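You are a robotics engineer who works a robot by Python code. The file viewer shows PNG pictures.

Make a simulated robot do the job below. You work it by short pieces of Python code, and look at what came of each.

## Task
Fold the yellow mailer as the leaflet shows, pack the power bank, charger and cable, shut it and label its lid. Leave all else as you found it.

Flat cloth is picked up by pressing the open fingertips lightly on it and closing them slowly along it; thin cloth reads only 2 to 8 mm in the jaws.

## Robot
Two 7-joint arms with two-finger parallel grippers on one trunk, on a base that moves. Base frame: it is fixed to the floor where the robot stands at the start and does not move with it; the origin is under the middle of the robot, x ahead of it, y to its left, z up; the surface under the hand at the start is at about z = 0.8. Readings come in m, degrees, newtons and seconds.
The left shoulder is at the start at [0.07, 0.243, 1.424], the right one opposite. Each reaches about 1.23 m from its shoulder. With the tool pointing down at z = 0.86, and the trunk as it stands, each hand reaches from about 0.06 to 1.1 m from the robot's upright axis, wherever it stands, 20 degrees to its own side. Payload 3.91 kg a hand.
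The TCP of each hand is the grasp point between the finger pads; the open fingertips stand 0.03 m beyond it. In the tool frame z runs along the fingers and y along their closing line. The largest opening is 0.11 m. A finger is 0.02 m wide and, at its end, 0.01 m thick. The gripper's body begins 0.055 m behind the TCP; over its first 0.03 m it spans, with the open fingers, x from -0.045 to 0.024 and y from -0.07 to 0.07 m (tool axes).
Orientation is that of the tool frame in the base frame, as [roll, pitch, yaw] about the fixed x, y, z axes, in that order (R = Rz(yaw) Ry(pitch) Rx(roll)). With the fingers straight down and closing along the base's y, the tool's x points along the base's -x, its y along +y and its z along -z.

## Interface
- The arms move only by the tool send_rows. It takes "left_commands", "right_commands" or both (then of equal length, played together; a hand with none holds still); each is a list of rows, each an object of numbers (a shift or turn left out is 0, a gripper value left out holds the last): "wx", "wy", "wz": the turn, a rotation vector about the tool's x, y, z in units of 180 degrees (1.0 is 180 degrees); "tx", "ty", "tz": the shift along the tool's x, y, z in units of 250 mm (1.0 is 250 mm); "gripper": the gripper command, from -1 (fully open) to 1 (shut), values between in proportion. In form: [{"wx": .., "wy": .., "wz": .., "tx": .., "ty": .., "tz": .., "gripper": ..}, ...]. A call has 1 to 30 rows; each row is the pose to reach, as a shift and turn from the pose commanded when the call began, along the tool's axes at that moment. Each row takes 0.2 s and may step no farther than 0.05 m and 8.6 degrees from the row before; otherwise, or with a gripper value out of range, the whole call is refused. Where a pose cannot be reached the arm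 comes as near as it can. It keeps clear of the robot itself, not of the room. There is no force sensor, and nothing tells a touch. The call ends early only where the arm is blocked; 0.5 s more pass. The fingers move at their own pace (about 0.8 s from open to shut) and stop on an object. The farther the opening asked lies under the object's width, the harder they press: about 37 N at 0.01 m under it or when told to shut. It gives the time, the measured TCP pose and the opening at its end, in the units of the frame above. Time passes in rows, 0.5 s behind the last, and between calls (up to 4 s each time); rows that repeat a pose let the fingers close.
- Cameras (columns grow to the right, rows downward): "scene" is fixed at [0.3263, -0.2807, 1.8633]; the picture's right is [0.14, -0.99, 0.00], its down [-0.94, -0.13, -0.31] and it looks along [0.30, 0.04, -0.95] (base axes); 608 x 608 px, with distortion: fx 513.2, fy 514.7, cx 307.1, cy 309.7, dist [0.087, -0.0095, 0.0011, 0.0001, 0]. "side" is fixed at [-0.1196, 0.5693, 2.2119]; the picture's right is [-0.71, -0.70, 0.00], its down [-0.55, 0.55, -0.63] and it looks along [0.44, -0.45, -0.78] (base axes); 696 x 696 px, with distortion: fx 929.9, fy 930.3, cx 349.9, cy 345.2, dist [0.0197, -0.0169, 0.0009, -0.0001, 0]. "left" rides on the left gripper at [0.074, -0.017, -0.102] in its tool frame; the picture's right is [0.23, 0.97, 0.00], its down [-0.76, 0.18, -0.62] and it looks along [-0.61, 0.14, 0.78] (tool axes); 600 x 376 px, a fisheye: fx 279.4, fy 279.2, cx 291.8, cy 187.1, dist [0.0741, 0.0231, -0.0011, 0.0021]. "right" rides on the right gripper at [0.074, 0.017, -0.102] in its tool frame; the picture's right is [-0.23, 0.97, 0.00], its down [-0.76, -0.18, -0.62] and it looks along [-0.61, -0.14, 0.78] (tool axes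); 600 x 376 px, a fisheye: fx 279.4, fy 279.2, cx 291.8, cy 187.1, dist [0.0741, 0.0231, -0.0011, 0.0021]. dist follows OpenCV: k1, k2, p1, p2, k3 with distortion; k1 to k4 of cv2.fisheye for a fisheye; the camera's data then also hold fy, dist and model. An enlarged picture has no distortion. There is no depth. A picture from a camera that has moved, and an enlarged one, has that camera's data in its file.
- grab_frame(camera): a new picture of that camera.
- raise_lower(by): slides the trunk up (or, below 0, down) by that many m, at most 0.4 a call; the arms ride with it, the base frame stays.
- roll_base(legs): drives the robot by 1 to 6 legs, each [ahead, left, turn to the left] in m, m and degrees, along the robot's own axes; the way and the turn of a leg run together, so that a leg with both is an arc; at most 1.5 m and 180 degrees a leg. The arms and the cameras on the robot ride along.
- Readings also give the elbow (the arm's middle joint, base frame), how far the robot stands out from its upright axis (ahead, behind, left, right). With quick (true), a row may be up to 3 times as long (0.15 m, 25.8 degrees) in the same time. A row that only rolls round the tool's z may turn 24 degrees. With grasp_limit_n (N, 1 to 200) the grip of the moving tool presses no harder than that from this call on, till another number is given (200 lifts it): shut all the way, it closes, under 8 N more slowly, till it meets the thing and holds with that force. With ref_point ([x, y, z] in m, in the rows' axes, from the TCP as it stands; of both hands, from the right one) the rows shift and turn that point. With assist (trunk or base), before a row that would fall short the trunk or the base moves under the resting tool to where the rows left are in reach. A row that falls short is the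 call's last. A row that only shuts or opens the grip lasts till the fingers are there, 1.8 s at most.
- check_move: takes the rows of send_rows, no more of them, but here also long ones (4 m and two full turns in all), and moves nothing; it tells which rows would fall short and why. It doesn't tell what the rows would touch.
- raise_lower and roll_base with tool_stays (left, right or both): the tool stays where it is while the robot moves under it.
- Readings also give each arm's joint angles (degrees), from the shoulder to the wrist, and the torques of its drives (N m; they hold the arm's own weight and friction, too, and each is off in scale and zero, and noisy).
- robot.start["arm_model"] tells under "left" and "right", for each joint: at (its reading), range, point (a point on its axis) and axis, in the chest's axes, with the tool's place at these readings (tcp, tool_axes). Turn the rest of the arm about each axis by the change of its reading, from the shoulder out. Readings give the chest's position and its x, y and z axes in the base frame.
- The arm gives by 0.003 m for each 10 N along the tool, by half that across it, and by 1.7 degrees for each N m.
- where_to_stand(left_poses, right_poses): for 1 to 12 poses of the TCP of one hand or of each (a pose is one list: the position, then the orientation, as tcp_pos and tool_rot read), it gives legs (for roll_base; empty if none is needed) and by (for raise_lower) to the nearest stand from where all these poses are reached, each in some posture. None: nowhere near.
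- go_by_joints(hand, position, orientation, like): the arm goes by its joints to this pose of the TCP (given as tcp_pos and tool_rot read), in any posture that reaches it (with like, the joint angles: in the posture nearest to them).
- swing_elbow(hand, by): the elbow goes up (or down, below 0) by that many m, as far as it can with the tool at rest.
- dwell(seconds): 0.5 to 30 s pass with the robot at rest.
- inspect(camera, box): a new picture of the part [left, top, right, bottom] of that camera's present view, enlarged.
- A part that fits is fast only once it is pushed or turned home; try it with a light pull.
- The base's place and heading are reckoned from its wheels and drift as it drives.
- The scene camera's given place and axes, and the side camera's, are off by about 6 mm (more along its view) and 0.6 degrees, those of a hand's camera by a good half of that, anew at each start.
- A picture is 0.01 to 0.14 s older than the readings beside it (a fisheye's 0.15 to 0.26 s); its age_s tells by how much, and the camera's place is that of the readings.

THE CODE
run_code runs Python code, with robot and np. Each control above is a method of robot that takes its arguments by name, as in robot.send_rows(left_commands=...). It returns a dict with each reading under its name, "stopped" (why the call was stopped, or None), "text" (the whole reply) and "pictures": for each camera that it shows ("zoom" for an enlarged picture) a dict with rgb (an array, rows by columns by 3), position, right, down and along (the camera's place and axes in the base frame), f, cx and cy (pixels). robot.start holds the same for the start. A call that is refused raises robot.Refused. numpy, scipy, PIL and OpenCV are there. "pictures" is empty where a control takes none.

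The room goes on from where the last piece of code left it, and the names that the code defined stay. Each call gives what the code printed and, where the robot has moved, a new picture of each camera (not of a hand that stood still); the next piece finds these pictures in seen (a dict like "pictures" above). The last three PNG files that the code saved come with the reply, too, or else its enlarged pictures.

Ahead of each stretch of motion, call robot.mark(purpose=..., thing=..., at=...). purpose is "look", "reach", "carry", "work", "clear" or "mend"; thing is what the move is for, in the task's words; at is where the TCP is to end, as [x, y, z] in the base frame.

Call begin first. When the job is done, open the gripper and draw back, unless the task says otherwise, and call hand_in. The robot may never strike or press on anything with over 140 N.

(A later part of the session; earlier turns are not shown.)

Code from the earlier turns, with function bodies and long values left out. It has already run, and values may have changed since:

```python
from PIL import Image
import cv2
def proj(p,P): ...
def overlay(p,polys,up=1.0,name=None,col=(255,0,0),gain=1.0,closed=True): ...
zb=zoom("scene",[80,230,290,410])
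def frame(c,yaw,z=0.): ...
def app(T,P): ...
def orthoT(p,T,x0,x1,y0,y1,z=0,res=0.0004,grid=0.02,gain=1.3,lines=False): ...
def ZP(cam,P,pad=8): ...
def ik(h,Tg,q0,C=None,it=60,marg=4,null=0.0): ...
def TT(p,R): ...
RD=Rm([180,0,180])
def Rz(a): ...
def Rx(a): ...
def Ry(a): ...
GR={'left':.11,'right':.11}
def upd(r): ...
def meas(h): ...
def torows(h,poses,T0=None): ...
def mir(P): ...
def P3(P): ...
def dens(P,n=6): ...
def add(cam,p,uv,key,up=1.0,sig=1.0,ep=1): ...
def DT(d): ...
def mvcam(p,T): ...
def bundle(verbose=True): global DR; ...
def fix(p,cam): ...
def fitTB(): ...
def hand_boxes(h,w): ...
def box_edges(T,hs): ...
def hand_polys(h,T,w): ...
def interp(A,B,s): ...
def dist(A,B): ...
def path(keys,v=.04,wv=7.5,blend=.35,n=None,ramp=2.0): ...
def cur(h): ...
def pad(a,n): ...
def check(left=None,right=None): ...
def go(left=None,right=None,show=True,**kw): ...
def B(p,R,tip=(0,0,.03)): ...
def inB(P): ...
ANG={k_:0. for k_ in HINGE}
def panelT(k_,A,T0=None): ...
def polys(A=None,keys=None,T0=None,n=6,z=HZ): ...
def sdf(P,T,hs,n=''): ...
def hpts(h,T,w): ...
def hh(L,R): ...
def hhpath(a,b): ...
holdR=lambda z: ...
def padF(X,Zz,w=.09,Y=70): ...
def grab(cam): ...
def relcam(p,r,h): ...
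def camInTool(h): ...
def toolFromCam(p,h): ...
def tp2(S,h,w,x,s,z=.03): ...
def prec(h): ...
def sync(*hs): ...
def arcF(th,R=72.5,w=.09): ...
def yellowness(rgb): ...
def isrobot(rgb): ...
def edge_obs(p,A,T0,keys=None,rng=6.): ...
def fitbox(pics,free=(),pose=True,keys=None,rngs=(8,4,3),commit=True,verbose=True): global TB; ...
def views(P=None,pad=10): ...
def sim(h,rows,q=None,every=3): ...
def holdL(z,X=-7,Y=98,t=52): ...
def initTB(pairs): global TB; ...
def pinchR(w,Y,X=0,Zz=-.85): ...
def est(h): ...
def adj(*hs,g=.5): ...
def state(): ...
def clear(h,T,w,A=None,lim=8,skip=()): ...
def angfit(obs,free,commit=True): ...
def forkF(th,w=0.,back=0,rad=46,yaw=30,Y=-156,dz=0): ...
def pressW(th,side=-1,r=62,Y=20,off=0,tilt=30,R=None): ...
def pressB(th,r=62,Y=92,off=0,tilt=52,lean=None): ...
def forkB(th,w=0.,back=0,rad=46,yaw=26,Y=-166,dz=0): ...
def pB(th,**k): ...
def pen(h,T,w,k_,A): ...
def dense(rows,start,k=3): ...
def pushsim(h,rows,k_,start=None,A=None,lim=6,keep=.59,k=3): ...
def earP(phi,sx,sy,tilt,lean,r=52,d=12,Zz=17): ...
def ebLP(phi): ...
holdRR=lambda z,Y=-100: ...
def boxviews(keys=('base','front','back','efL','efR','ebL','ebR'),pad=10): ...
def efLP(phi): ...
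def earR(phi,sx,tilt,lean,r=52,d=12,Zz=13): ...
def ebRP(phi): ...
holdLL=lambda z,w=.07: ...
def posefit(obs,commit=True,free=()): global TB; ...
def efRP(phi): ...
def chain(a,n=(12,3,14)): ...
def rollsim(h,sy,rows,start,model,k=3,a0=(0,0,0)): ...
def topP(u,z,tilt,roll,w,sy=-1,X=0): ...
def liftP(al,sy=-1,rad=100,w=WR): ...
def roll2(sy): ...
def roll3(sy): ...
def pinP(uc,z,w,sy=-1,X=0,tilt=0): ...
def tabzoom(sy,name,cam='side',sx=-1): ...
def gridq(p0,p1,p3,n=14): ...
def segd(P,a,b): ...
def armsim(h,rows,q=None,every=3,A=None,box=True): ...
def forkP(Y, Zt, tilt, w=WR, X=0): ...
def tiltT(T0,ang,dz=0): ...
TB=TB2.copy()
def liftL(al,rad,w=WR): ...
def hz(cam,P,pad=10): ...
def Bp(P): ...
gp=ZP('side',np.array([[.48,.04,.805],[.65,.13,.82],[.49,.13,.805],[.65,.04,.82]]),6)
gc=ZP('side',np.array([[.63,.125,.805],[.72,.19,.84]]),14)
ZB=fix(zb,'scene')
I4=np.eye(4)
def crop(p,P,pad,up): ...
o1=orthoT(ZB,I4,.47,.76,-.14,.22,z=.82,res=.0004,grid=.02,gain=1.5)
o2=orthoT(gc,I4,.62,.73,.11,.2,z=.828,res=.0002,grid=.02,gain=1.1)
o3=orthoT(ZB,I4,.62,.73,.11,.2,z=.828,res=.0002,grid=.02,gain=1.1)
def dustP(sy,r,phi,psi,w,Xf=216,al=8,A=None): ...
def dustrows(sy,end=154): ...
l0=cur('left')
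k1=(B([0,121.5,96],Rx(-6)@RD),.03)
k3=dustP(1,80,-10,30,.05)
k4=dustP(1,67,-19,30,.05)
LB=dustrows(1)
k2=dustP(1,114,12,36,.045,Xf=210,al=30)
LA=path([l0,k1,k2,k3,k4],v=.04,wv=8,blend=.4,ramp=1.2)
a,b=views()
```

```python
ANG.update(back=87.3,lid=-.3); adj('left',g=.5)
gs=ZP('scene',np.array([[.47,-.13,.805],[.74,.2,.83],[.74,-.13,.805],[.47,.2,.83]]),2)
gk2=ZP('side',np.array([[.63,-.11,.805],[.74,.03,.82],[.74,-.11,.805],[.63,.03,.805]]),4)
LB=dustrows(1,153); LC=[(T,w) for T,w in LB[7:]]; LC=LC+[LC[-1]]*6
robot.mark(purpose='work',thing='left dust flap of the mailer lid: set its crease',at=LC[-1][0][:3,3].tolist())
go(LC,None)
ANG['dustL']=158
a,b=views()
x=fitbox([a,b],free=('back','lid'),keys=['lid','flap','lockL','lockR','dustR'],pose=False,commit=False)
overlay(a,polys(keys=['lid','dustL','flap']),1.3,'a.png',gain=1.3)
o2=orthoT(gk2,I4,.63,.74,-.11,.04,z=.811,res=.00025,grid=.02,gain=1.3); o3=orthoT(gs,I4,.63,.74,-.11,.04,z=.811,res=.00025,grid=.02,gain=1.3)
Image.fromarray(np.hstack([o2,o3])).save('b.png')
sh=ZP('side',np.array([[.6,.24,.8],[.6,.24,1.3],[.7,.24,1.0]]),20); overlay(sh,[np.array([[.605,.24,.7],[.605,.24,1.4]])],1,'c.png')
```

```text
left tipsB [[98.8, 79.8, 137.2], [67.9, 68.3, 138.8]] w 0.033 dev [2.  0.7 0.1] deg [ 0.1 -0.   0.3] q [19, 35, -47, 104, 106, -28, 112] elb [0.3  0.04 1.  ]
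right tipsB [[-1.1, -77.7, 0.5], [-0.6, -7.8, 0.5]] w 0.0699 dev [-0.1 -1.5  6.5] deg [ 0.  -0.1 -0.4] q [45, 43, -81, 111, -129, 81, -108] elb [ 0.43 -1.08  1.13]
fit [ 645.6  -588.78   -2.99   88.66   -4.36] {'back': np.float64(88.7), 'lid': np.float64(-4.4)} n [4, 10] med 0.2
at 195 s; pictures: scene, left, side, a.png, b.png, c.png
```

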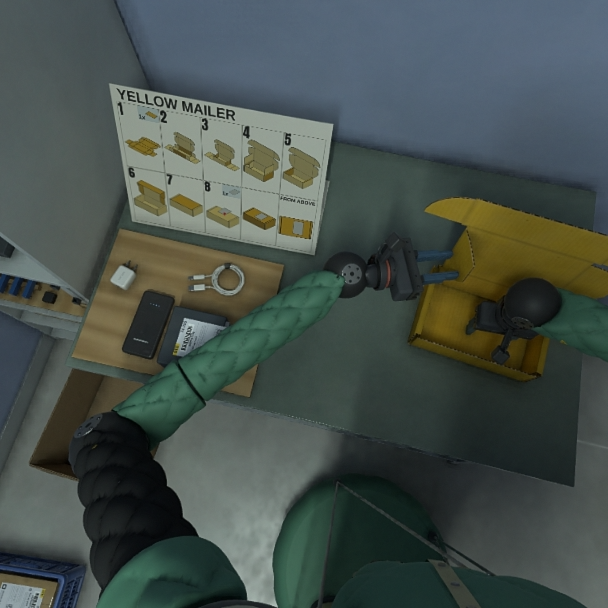

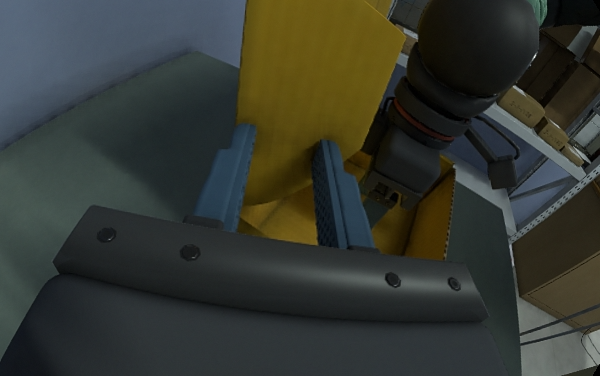

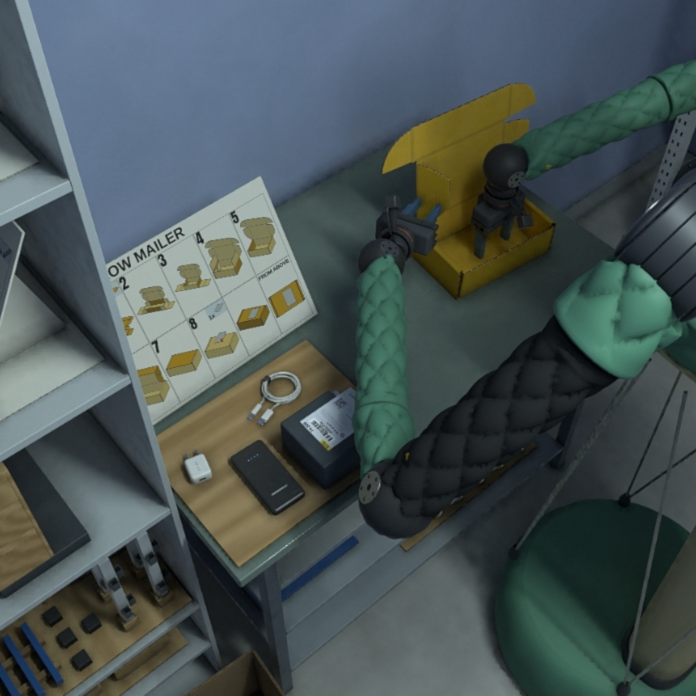

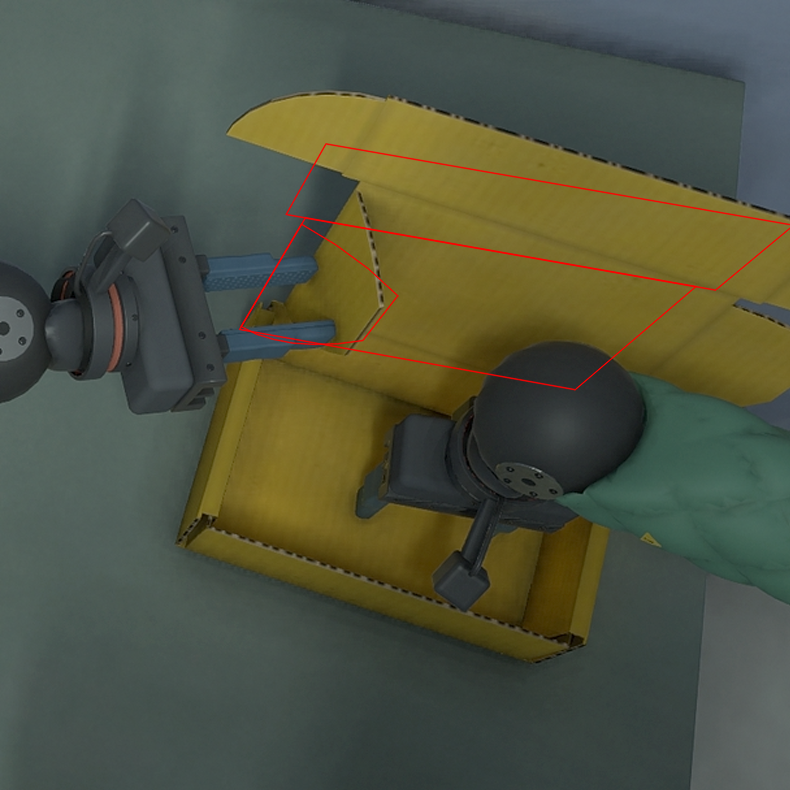

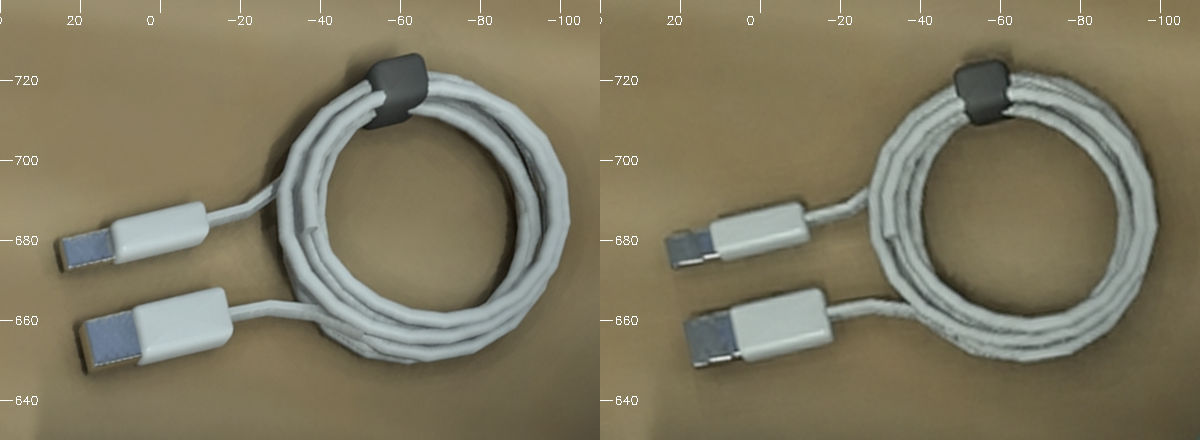

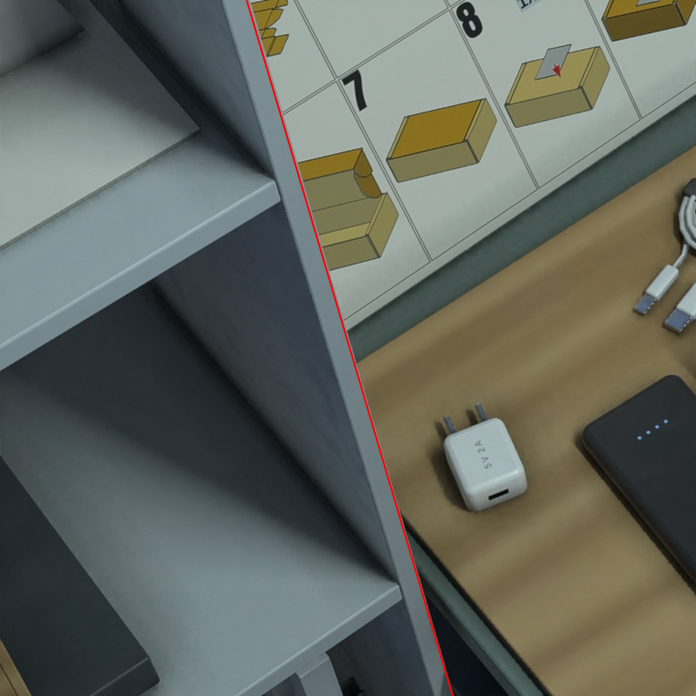

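```python
a,b=views(pad=25)
TBold=TB.copy()
overlay(a,[],1.6,'a.png',gain=1.4); overlay(b,[],1.5,'b.png',gain=1.4)
pr=grab('right'); overlay(pr,[],2,'c.png',gain=1.8)
```

```text
at 195 s; pictures: a.png, b.png, c.png
```

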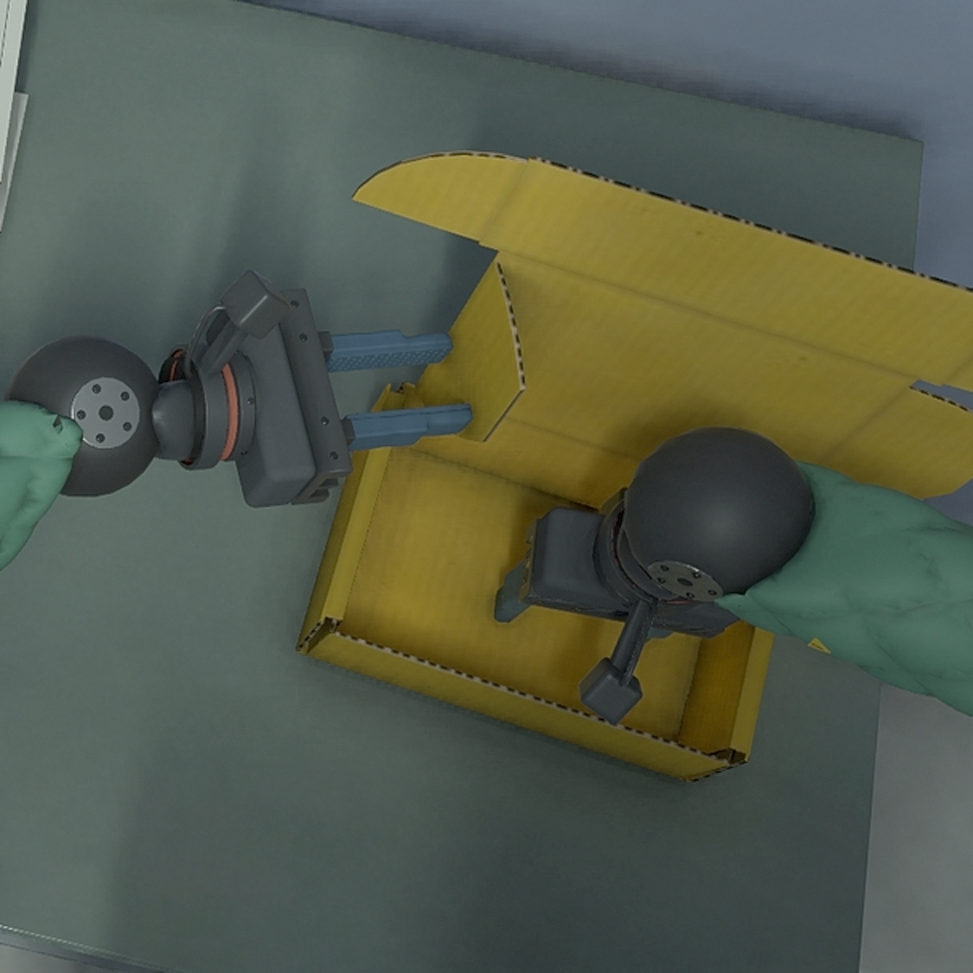

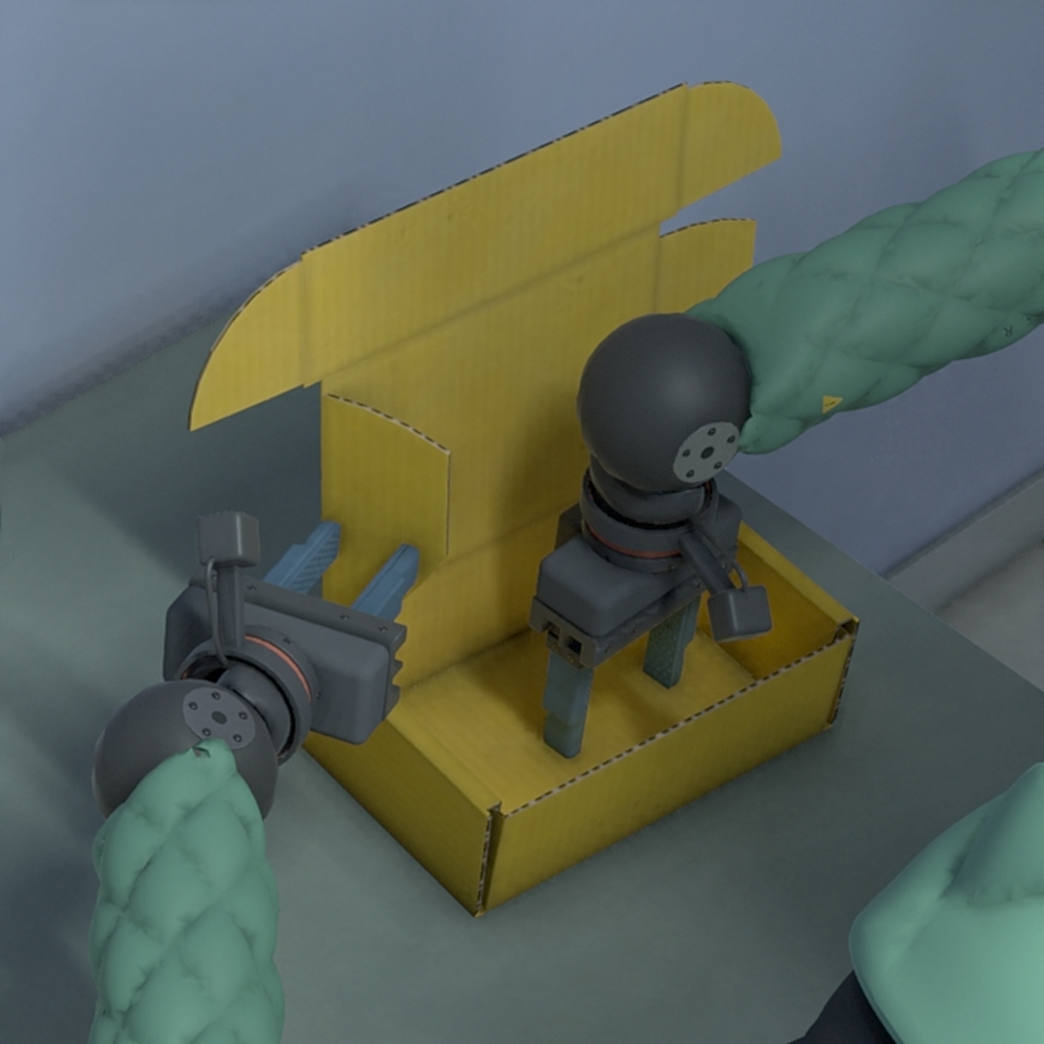

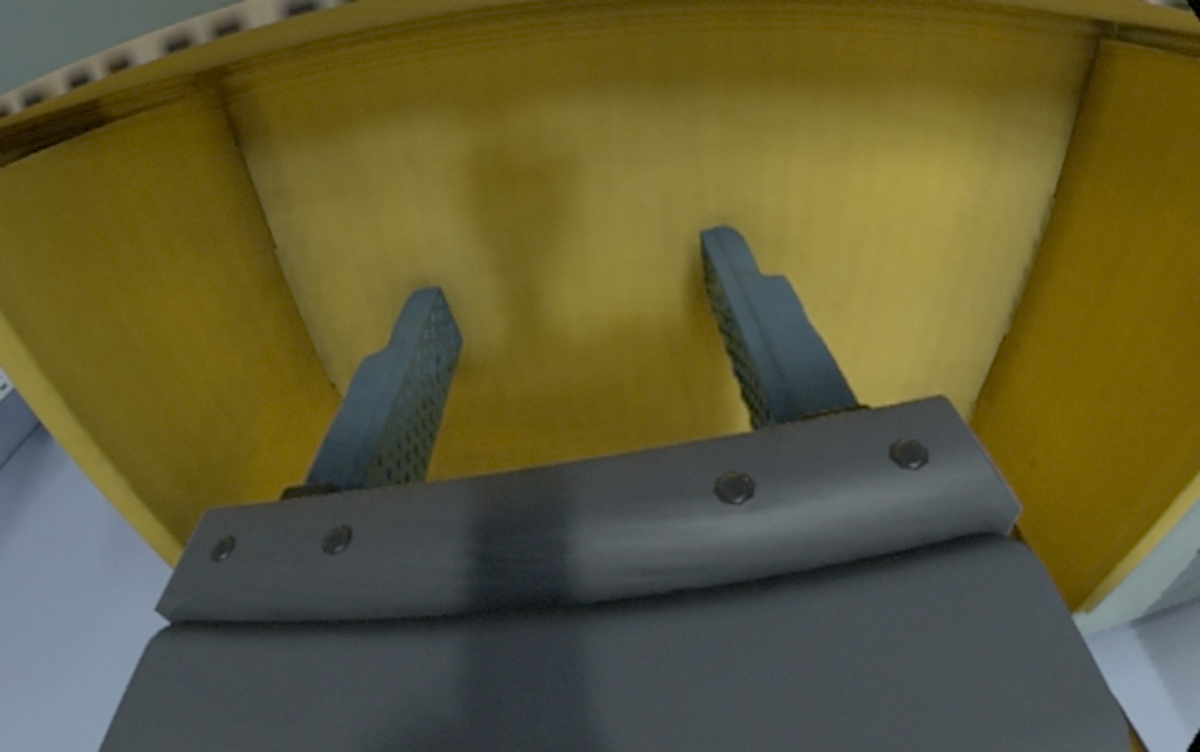

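```python
obs=[(a,1.6,'outL',(-78,124.5),(299,651)),(a,1.6,'outR',(-78,-203),(744,762)),(a,1.6,'lockL',(317.5,192),(353,198)),(a,1.6,'flap',(388.5,121.5),(531,158)),(a,1.6,'dustL',(284.5,178.5),(524,385)),(a,1.6,'dustL',(301.5,110.5),(497,262)),
(b,1.5,'outL',(-78,124.5),(476,913)),(b,1.5,'outR',(-78,-203),(856,620)),(b,1.5,'lockL',(317.5,192),(190,429)),(b,1.5,'flap',(388.5,121.5),(302,255)),(b,1.5,'flap',(388.5,-121.5),(686,84)),(b,1.5,'lockR',(317.5,-192),(780,156)),(b,1.5,'dustL',(284.5,178.5),(449,452)),(b,1.5,'dustL',(301.5,110.5),(325,394)),(b,1.5,'front',(-153,118),(503,815))]
posefit(obs,free=('back','lid','dustL','front','flap'))
overlay(a,polys(),1.6,'a.png',gain=1.4); overlay(b,polys(),1.5,'b.png',gain=1.4)
state()
Tl=np.linalg.inv(panelT('lid',ANG)); M=est('left'); w=GR['left']
print(np.round(app(Tl,app(M,[[0,s*(w/2+d),.03] for s in(1,-1) for d in(0,.01)]))*1000,1))
```

```text
[ 652.5  -603.39  -11.12] {'back': 79.7, 'lid': 8.5, 'dustL': 122.1, 'front': 86.9, 'flap': -4.5} res mm [-1.8  0.4  2.1 -1.6 -0.7 -0.9 -0.3 -1.   1.   1.2 -1.8 -2.1 -0.   1.6  1.1 -0.3  0.   0.3  0.9 -0.8  1.6 -1.3  1.4  0.2 -0.1  1.2 -1.2  0.1  0.1 -0.1]
left tipsB [[76.9, 106.0, 137.2], [47.9, 90.2, 138.8]] w 0.033 dev [1.9 1.  0.1] deg [ 0.1 -0.   0.3] q [19, 35, -47, 104, 106, -28, 112] elb [0.3  0.04 1.  ]
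right tipsB [[0.4, -64.1, 0.5], [-9.1, 5.2, 0.5]] w 0.0699 dev [ 0.2 -1.5  6.5] deg [ 0.  -0.1 -0.4] q [45, 43, -81, 111, -129, 81, -108] elb [ 0.43 -1.08  1.13]
[[216.7  90.3  43.5]
 [216.9  85.5  52.2]
 [216.  106.   14.5]
 [215.8 110.7   5.7]]
at 195 s; pictures: a.png, b.png
```

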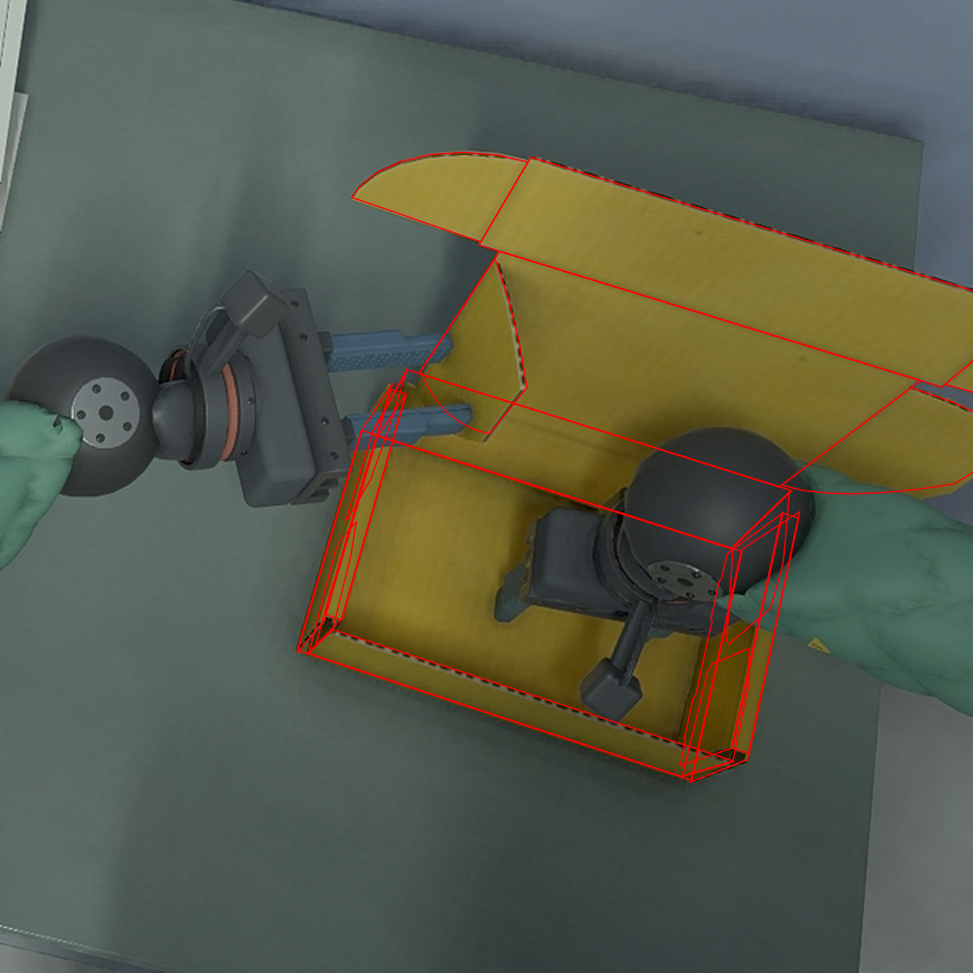

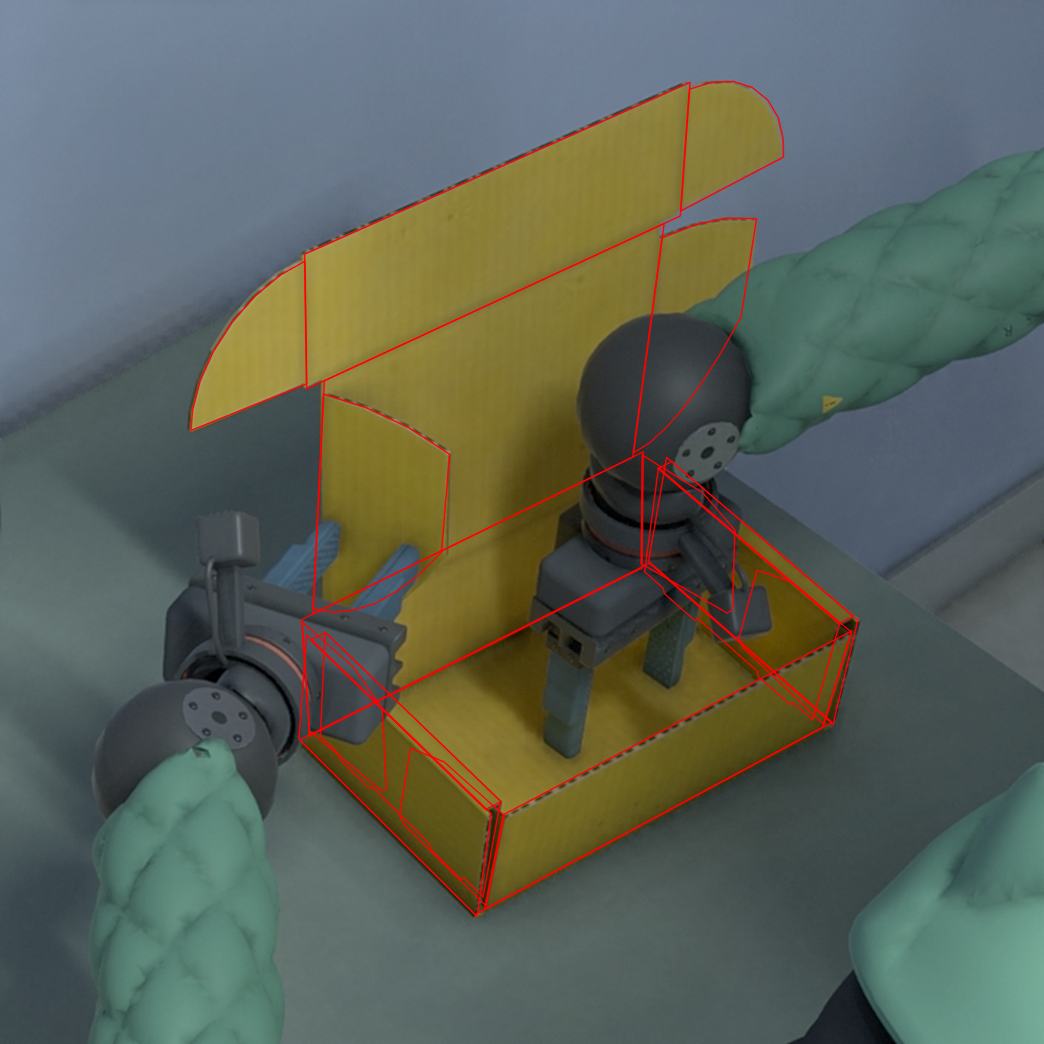

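```python
ANG.update(flap=0,back=86,lid=-2)
e1=((154.5,-110),(154.5,110)); e0=((76.8,-110),(76.8,110))
obs2=obs+[(a,1.6,'lid',e1,(530,427)),(a,1.6,'lid',e1,(610,451)),(b,1.5,'lid',e1,(480,553)),(b,1.5,'lid',e1,(560,516))]
posefit(obs2,free=('back','lid','dustL','front'))
x=fitbox([a,b],free=('back','lid','dustL'),keys=['lid','flap','lockL','lockR','dustR','dustL','outR','outL'],rngs=(4,3),commit=True)
overlay(a,polys(),1.6,'a.png',gain=1.4); overlay(b,polys(),1.5,'b.png',gain=1.4)
Tl=np.linalg.inv(panelT('lid',ANG)); M=est('left'); w=GR['left']
print(np.round(app(Tl,app(M,[[0,s*(w/2+d),.03] for s in(1,-1) for d in(0,.01)]))*1000,1))
```

```text
[ 652.58 -603.32  -11.15] {'back': 89.9, 'lid': -6.6, 'dustL': 120.0, 'front': 86.8} res mm [-1.9  0.2  2.  -1.6 -0.7 -1.  -0.2 -1.4 -0.3  1.5 -1.9 -1.3 -0.2  1.6  1.  -0.2  0.1  0.1  0.6 -1.2  1.4 -1.6  1.6  0.1  0.8 -0.4 -0.6  0.4  0.  -0.   0.8
  1.6 -1.  -2.2]
fit [ 651.09 -602.45  -10.87   88.4    -5.14  120.01] {'back': np.float64(88.4), 'lid': np.float64(-5.1), 'dustL': np.float64(120.0)} n [72, 98] med 0.34
[[213.   89.4  34.9]
 [212.4  84.7  43.7]
 [214.8 105.    5.9]
 [215.4 109.7  -2.8]]
at 195 s; pictures: a.png, b.png
```

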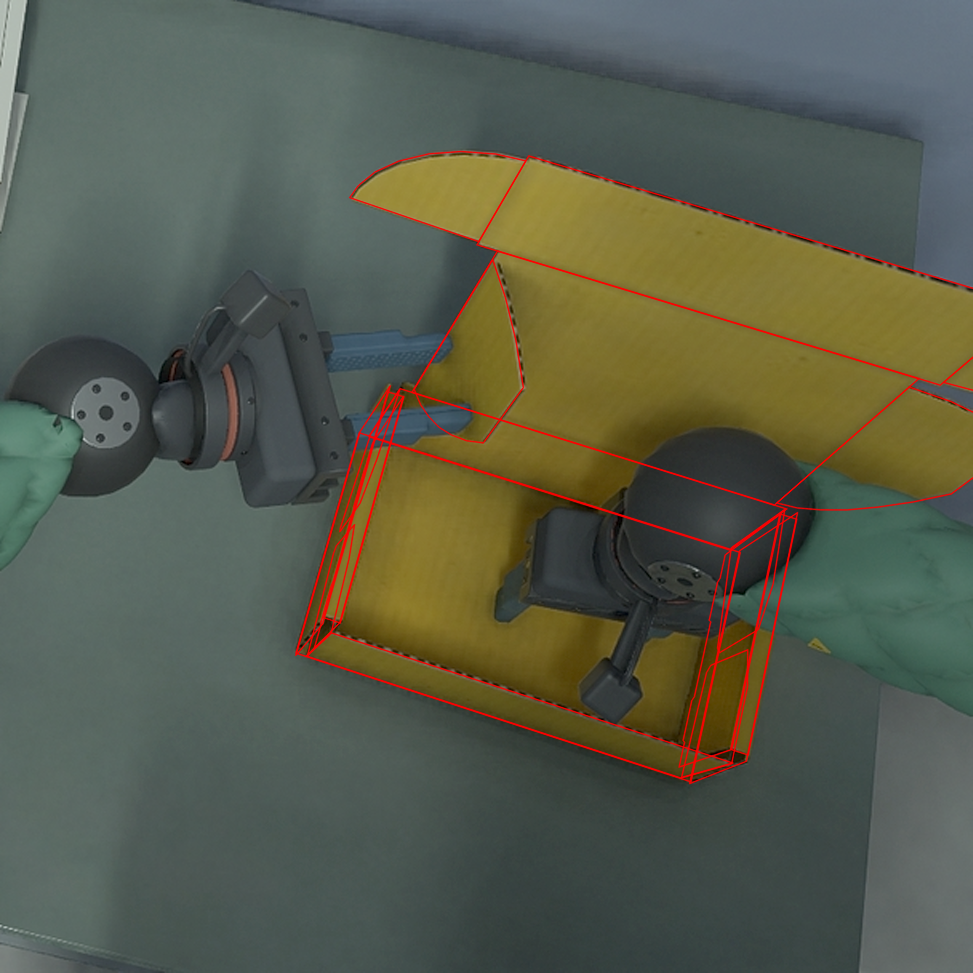

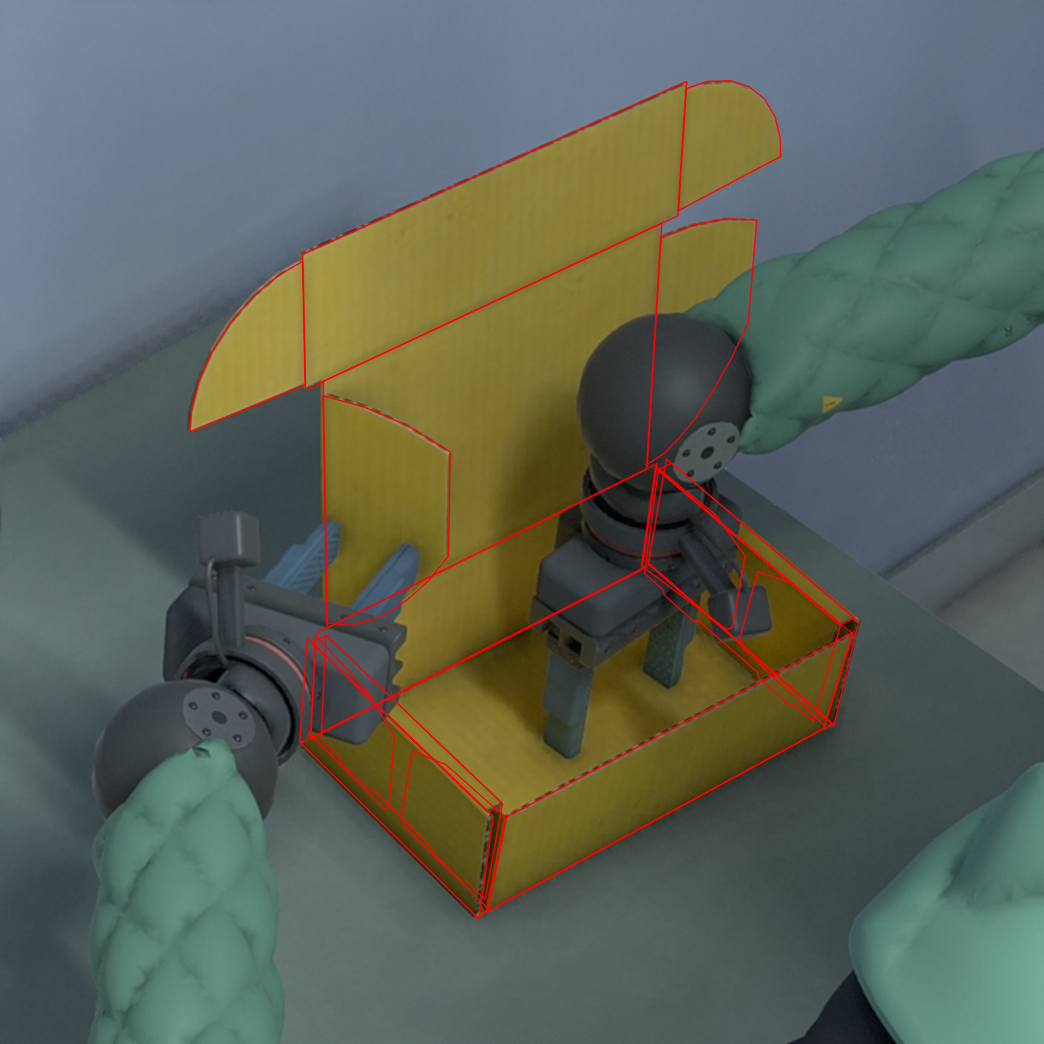

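```python
TB=frame([.6516,-.6027],-10.95,TB[2,3]); ANG.update(back=88.3,lid=-4.5,dustL=120)
M1=[dustP(1,46,109,27,.036,Xf=214),dustP(1,48,102,25,.048),dustP(1,50,102,23,.064),dustP(1,50,103,22,.074),dustP(1,50,108,21,.074),dustP(1,50,119,20,.071),dustP(1,50,129,18,.064)]
M2=[dustP(1,50,138,17,.052),dustP(1,50,146,15,.04),dustP(1,50,152,14,.032),dustP(1,50,153,14,.0295)]
for i,(T,w) in enumerate(M1+M2): print(i,clear('left',T,w,dict(ANG,dustL=178),12,skip=('dustL',)))
armsim('left',M1+M2,every=3)
robot.mark(purpose='mend',thing='left dust flap of the mailer lid: rear finger behind the lid',at=M1[-1][0][:3,3].tolist())
go(M1,None)
ANG['dustL']=133
a,b=views()
x=fitbox([a,b],free=('back','lid','dustL'),keys=['lid','flap','lockL','lockR','dustR','dustL','outR','outL'],rngs=(8,4,3),commit=False)
overlay(a,polys(),1.3,'a.png',gain=1.4)
```

```text
0 ['lid/tip-1 3.8']
1 ['lid/tip-1 10.0']
2 []
3 []
4 []
5 []
6 []
7 ['lockL/cam 6.9']
8 ['lid/fin-1 6.0', 'lockL/cam 0.8']
9 ['lid/fin-1 2.3', 'lockL/cam -2.9']
10 ['lid/fin-1 0.4', 'lockL/cam -2.3']
0 [21, 35, -48, 103, 106, -31, 116] e0.000 elb [0.32 0.04 1.  ] minz 113 {}
3 [22, 34, -46, 99, 111, -38, 110] e0.000 elb [0.33 0.03 1.  ] minz 112 {}
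6 [24, 31, -47, 96, 112, -42, 109] e0.000 elb [0.35 0.01 1.  ] minz 111 {}
9 [25, 30, -48, 94, 114, -46, 107] e0.000 elb [ 0.36 -0.    1.  ] minz 110 {}
10 [25, 30, -48, 95, 113, -45, 107] e0.000 elb [ 0.36 -0.    1.  ] minz 110 {}
left tipsB [[112.9, 100.9, 135.4], [52.7, 81.2, 141.9]] w 0.0636 dev [0.7 0.6 0.7] deg [ 0.1 -0.   0.1] q [24, 32, -47, 98, 112, -42, 109] elb [0.34 0.02 1.  ]
right tipsB [[1.1, -64.6, 0.5], [-8.1, 4.7, 0.5]] w 0.0699 dev [ 0.1 -1.5  6.5] deg [ 0.  -0.1 -0.4] q [45, 43, -81, 111, -129, 81, -108] elb [ 0.43 -1.08  1.13]
fit [ 651.37 -602.03  -10.93   86.86   -5.4   154.74] {'back': np.float64(86.9), 'lid': np.float64(-5.4), 'dustL': np.float64(154.7)} n [73, 105] med 0.33
at 197 s; pictures: scene, left, side, a.png
```

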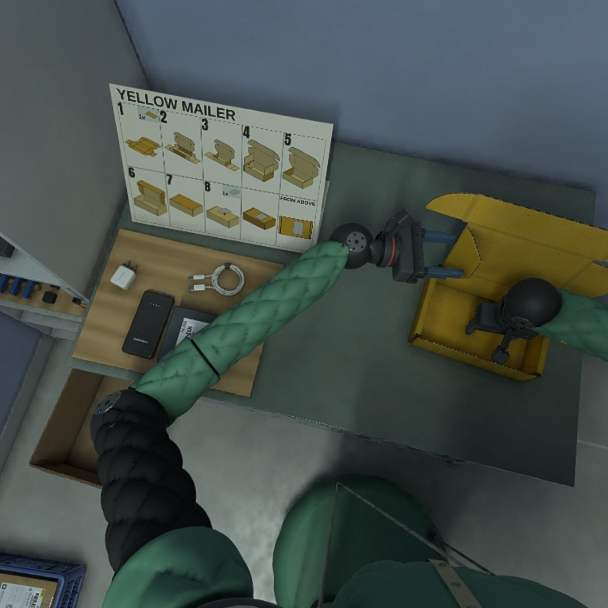

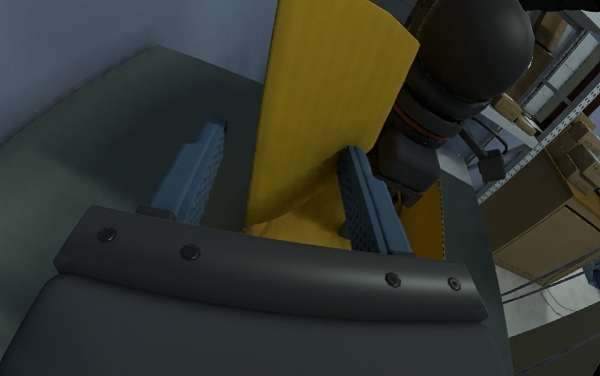

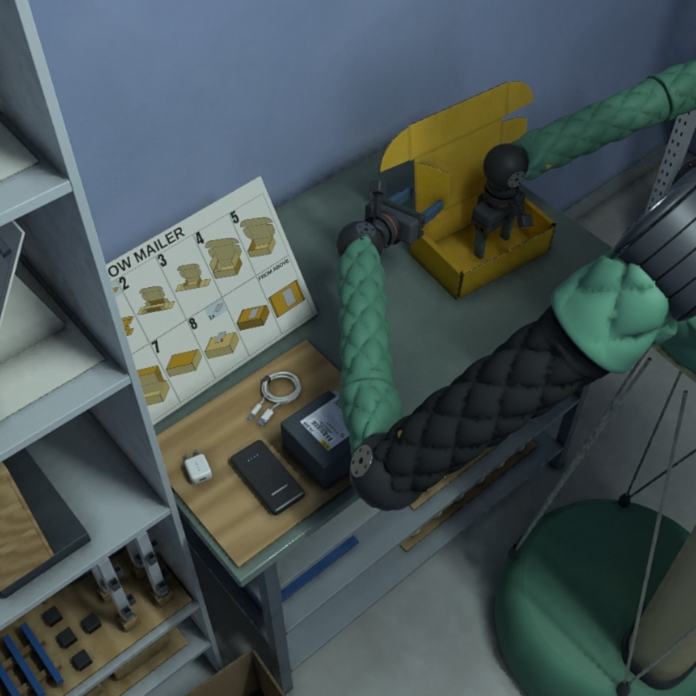

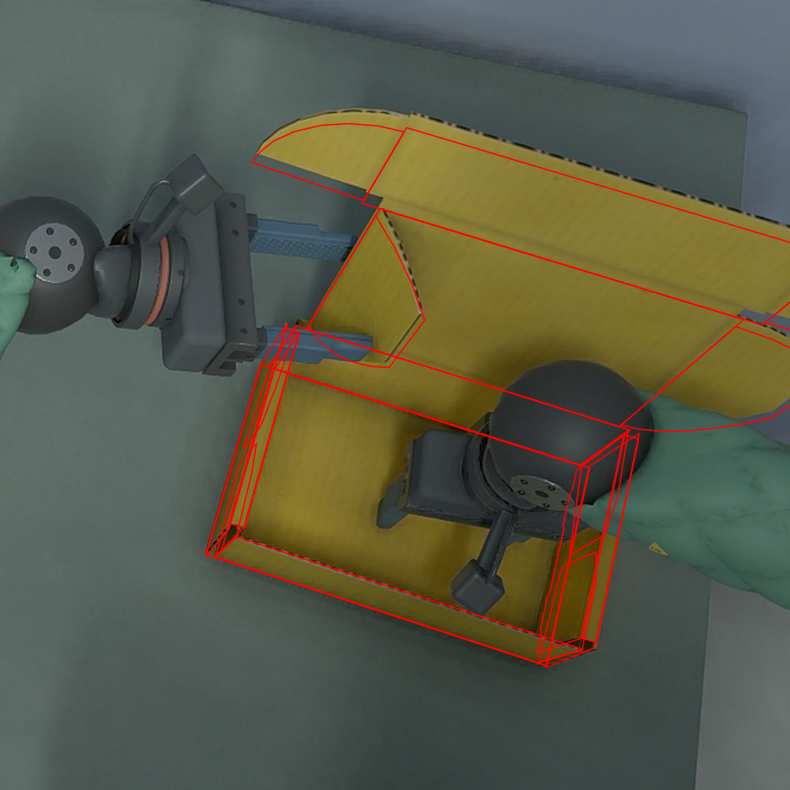

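```python
ANG.update(back=87.5,lid=-4.2)
M2=[dustP(1,50,136,19,.054,al=7),dustP(1,50,144,20,.044,al=6),dustP(1,50,150,20,.037,al=5),dustP(1,50,153,20,.0332,al=5)]
for i,(T,w) in enumerate(M2): print(i,clear('left',T,w,dict(ANG,dustL=178),12,skip=('dustL',)))
robot.mark(purpose='work',thing='left dust flap of the mailer lid: set its crease',at=M2[-1][0][:3,3].tolist())
go(M2+[M2[-1]]*5,None)
ANG['dustL']=158
a,b=views()
x=fitbox([a,b],free=('back','lid'),keys=['lid','flap','lockL','lockR','dustR','outR','outL'],rngs=(8,4,3),commit=True)
overlay(a,polys(),1.3,'a.png',gain=1.4); overlay(b,polys(),1.3,'b.png',gain=1.4)
```

```text
0 []
1 ['lid/fin-1 6.3']
2 ['lid/fin-1 2.4']
3 ['lid/fin-1 0.4']
left tipsB [[100.0, 79.3, 135.5], [68.7, 67.7, 139.1]] w 0.0335 dev [-0.7  0.1 -0.3] deg [ 0.2 -0.1  0.2] q [22, 30, -46, 98, 112, -39, 108] elb [ 0.33 -0.    0.99]
right tipsB [[1.0, -64.8, 0.5], [-8.2, 4.5, 0.5]] w 0.0699 dev [ 0.  -1.7  6.5] deg [ 0.  -0.1 -0.4] q [45, 43, -81, 111, -129, 81, -108] elb [ 0.43 -1.08  1.13]
fit [ 651.08 -602.15  -11.1    87.05   -2.78] {'back': np.float64(87.0), 'lid': np.float64(-2.8)} n [68, 104] med 0.33
at 199 s; pictures: scene, left, side, a.png, b.png
```

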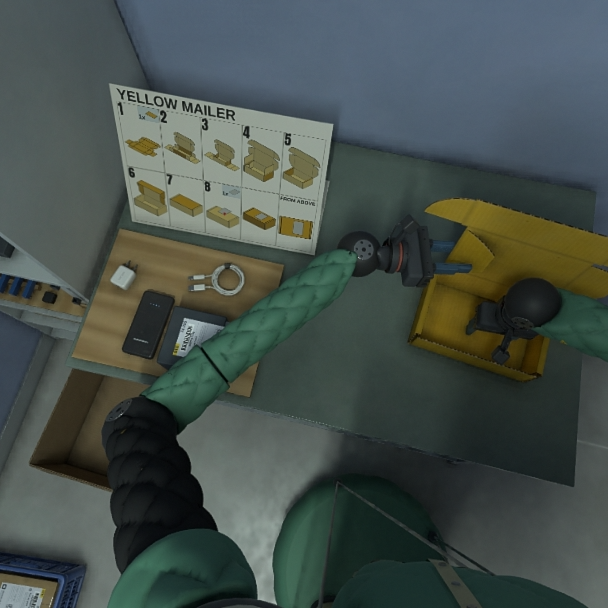

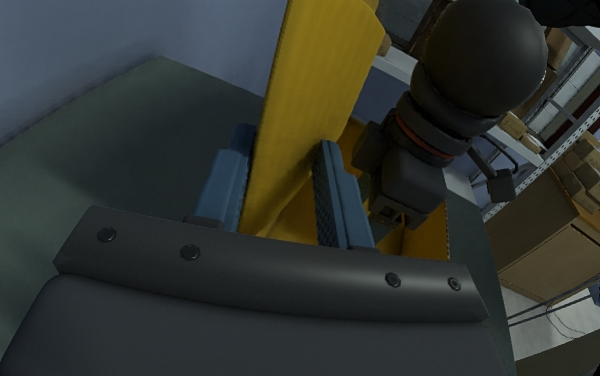

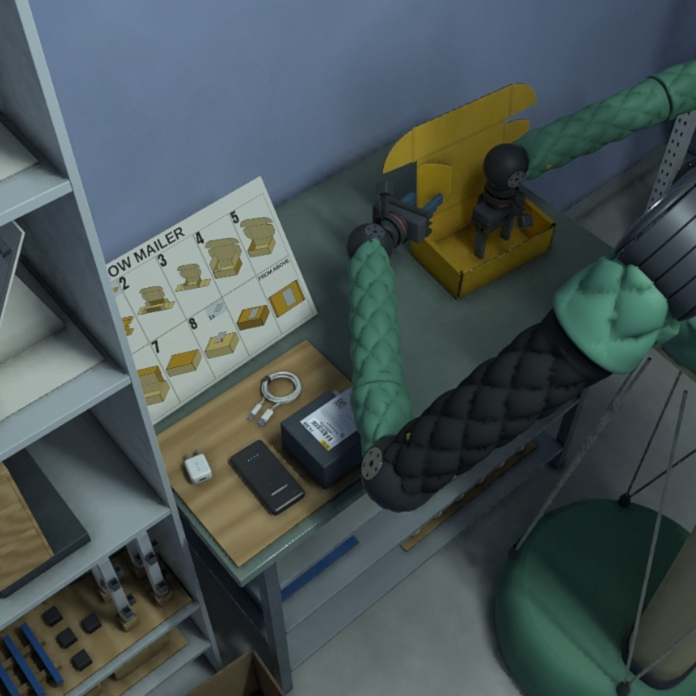

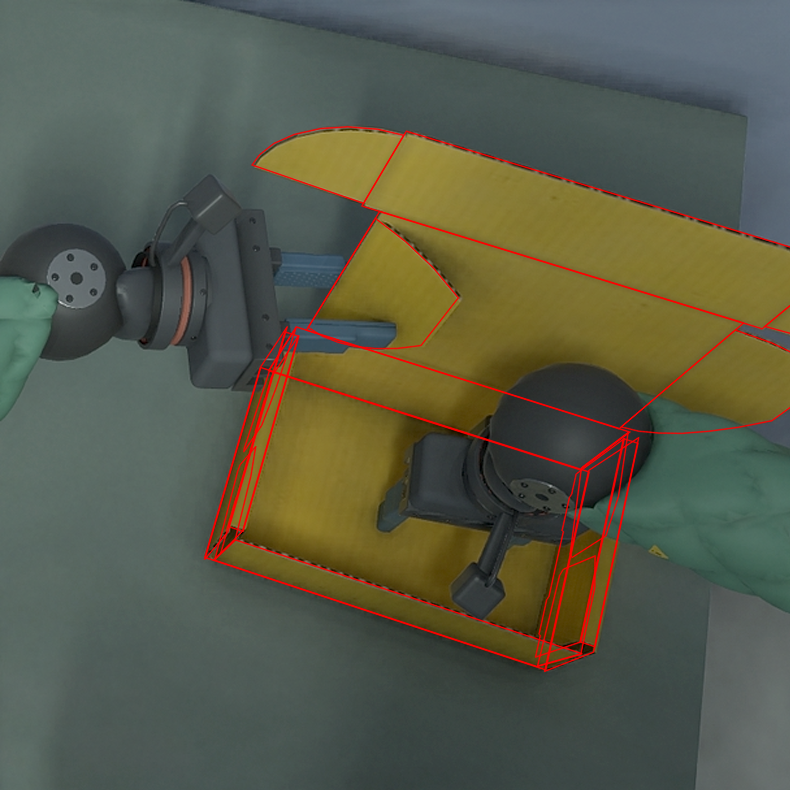

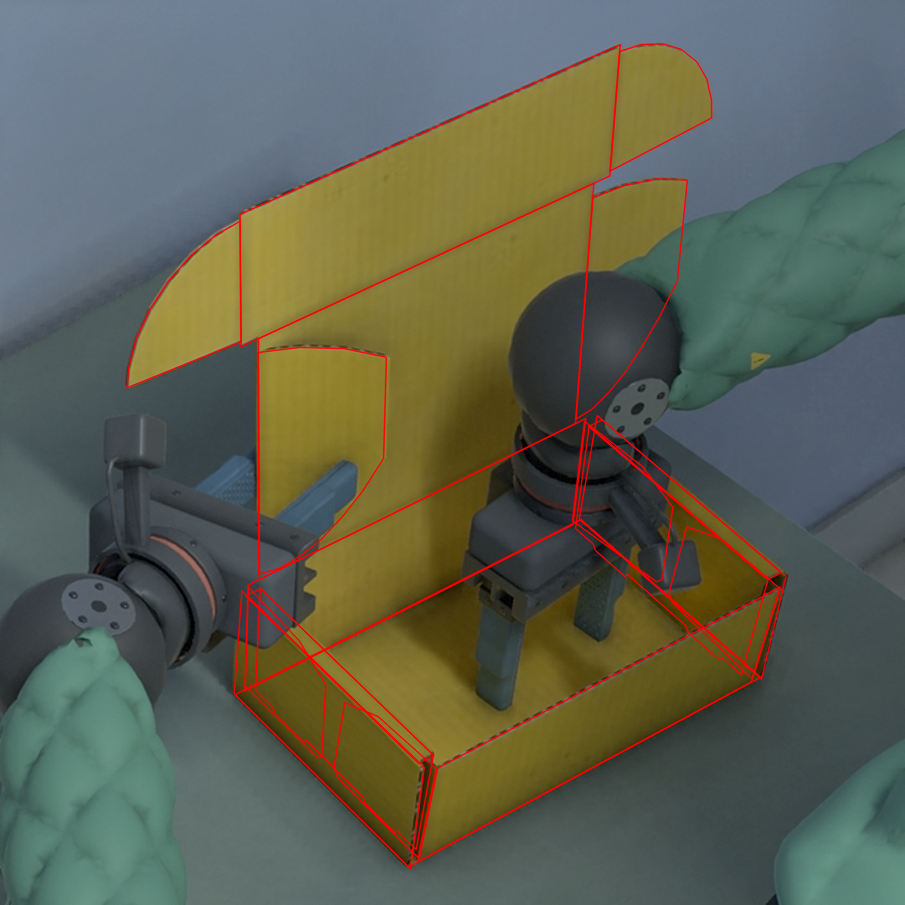

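```python
def W(p,yaw,tilt=0,tip=(0,0,.03)):
    "hand down, camera toward -x before the yaw, wrist leaning toward the camera by tilt"
    R=Rz(yaw)@Ry(-tilt)@RD; return TT(np.array(p,float)-R@np.array(tip),R)
print(np.round(W([0,0,0],0,10),2))
PBc=np.array([.5615,.0833]); PByaw=-7.8; PBt=8
l0=cur('left')
La=[dustP(1,*k_,al=6) for k_ in[(50,146,20,.042),(50,132,20,.054),(51,116,21,.062),(53,99,22,.066),(58,80,24,.07)]]
l1=dustP(1,100,42,28,.074,al=18,Xf=222)
l2=(W([.585,-.10,.975],15,4),.076); l2=(TT(l2[0][:3,3],interp(l1[0],W([0,0,0],PByaw,PBt),.7)[:3,:3]),.076)
l3=(W([*PBc,.965],PByaw,PBt),.076); l4=(W([*PBc,.897],PByaw,PBt),.076)
Lb=path([La[-1],l1,l2,l3,l4],v=.042,wv=8,blend=.45,ramp=1.5)
A=dict(ANG,dustL=86)
for i,(T,w) in enumerate(La+Lb):
    c=clear('left',T,w,A,10)
    if c: print('L',i,c)
ql=armsim('left',La+Lb,every=3,A=A)
r0=cur('right')
r1=(B([-5,-40,104],Rz(6)@RD),.06); r2=(B([15,-150,120],Rx(25)@Rz(-22)@RD),.05)
r3=dustP(-1,114,14,36,.05,Xf=210,al=30); r4=dustP(-1,84,-6,30,.05)
Rb=path([r0,r1,r2,r3,r4],v=.035,wv=7.5,blend=.35,ramp=1.5)
for i,(T,w) in enumerate(dense(Rb,r0,2)):
    c=clear('right',T,w,A,10)
    if c: print('R',i/2,c)
qr=armsim('right',Rb+dustrows(-1),every=3,A=A)
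print(len(La),len(Lb),len(Rb))
check(La+Lb,[r0]*5+Rb)
```

```text
[[-0.98  0.    0.17 -0.01]
 [ 0.    1.    0.   -0.  ]
 [-0.17  0.   -0.98  0.03]
 [ 0.    0.    0.    1.  ]]
L 0 ['lid/fin-1 5.3', 'dustL/fin+1 -7.9']
L 1 ['dustL/fin+1 -7.4']
L 2 ['dustL/fin+1 -7.7']
L 3 ['dustL/tip+1 -4.9']
L 4 ['dustL/tip+1 2.0']
0 [22, 30, -46, 97, 112, -40, 108] e0.000 elb [ 0.34 -0.    0.99] minz 107 {'disp': 46}
3 [20, 33, -44, 99, 113, -39, 107] e0.000 elb [0.31 0.03 0.99] minz 109 {'disp': 49}
6 [23, 43, -47, 104, 107, -37, 117] e0.000 elb [0.31 0.1  1.05] minz 133 {}
9 [25, 52, -48, 108, 105, -49, 105] e0.000 elb [0.3  0.16 1.12] minz 141 {}
12 [27, 60, -48, 112, 102, -60, 91] e0.000 elb [0.29 0.21 1.17] minz 142 {}
15 [28, 68, -49, 116, 96, -67, 75] e0.000 elb [0.26 0.24 1.23] minz 148 {}
18 [27, 77, -50, 120, 88, -69, 59] e0.000 elb [0.22 0.27 1.3 ] minz 156 {}
21 [24, 86, -51, 122, 78, -64, 40] e0.000 elb [0.18 0.29 1.37] minz 162 {}
24 [20, 90, -56, 118, 66, -52, 29] e0.000 elb [0.16 0.29 1.4 ] minz 109 {'disp': 29}
25 [19, 89, -56, 117, 65, -52, 29] e0.000 elb [0.16 0.29 1.39] minz 96 {'disp': 19}
R 0.0 ['base/tip+1 -0.4']
R 0.5 ['base/tip+1 5.2']
R 15.0 ['dustR/tip+1 9.8']
R 15.5 ['dustR/tip+1 8.9']
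R 16.0 ['dustR/tip+1 8.8']
0 [45, 43, -81, 110, -128, 80, -109] e0.000 elb [ 0.43 -1.07  1.13] minz 8 {'box': 48}
3 [48, 48, -76, 118, -121, 83, -104] e0.000 elb [ 0.42 -1.11  1.17] minz 100 {}
6 [41, 60, -68, 120, -112, 67, -100] e0.000 elb [ 0.34 -1.18  1.21] minz 106 {'box': 47}
9 [36, 66, -63, 118, -102, 54, -93] e0.000 elb [ 0.29 -1.21  1.23] minz 106 {}
12 [31, 70, -60, 117, -93, 43, -84] e0.000 elb [ 0.26 -1.23  1.25] minz 107 {}
15 [27, 72, -58, 115, -86, 33, -73] e0.000 elb [ 0.23 -1.24  1.26] minz 111 {}
18 [24, 74, -57, 115, -80, 22, -61] e0.000 elb [ 0.22 -1.24  1.27] minz 118 {}
21 [20, 75, -56, 114, -71, 11, -52] e0.000 elb [ 0.2  -1.25  1.27] minz 125 {}
24 [-4, 57, -22, 106, -43, 23, -86] e0.000 elb [ 0.14 -1.18  1.12] minz 113 {}
27 [-4, 54, -23, 106, -44, 23, -88] e0.000 elb [ 0.14 -1.16  1.1 ] minz 110 {}
30 [-4, 55, -24, 110, -45, 24, -88] e0.000 elb [ 0.14 -1.16  1.1 ] minz 113 {}
33 [2, 53, -31, 109, -48, 25, -85] e0.000 elb [ 0.17 -1.15  1.09] minz 113 {}
36 [6, 51, -35, 108, -50, 24, -83] e0.000 elb [ 0.2  -1.14  1.08] minz 111 {}
5 21 26
check: every row is in reach
at 199 s; pictures: scene, side
```

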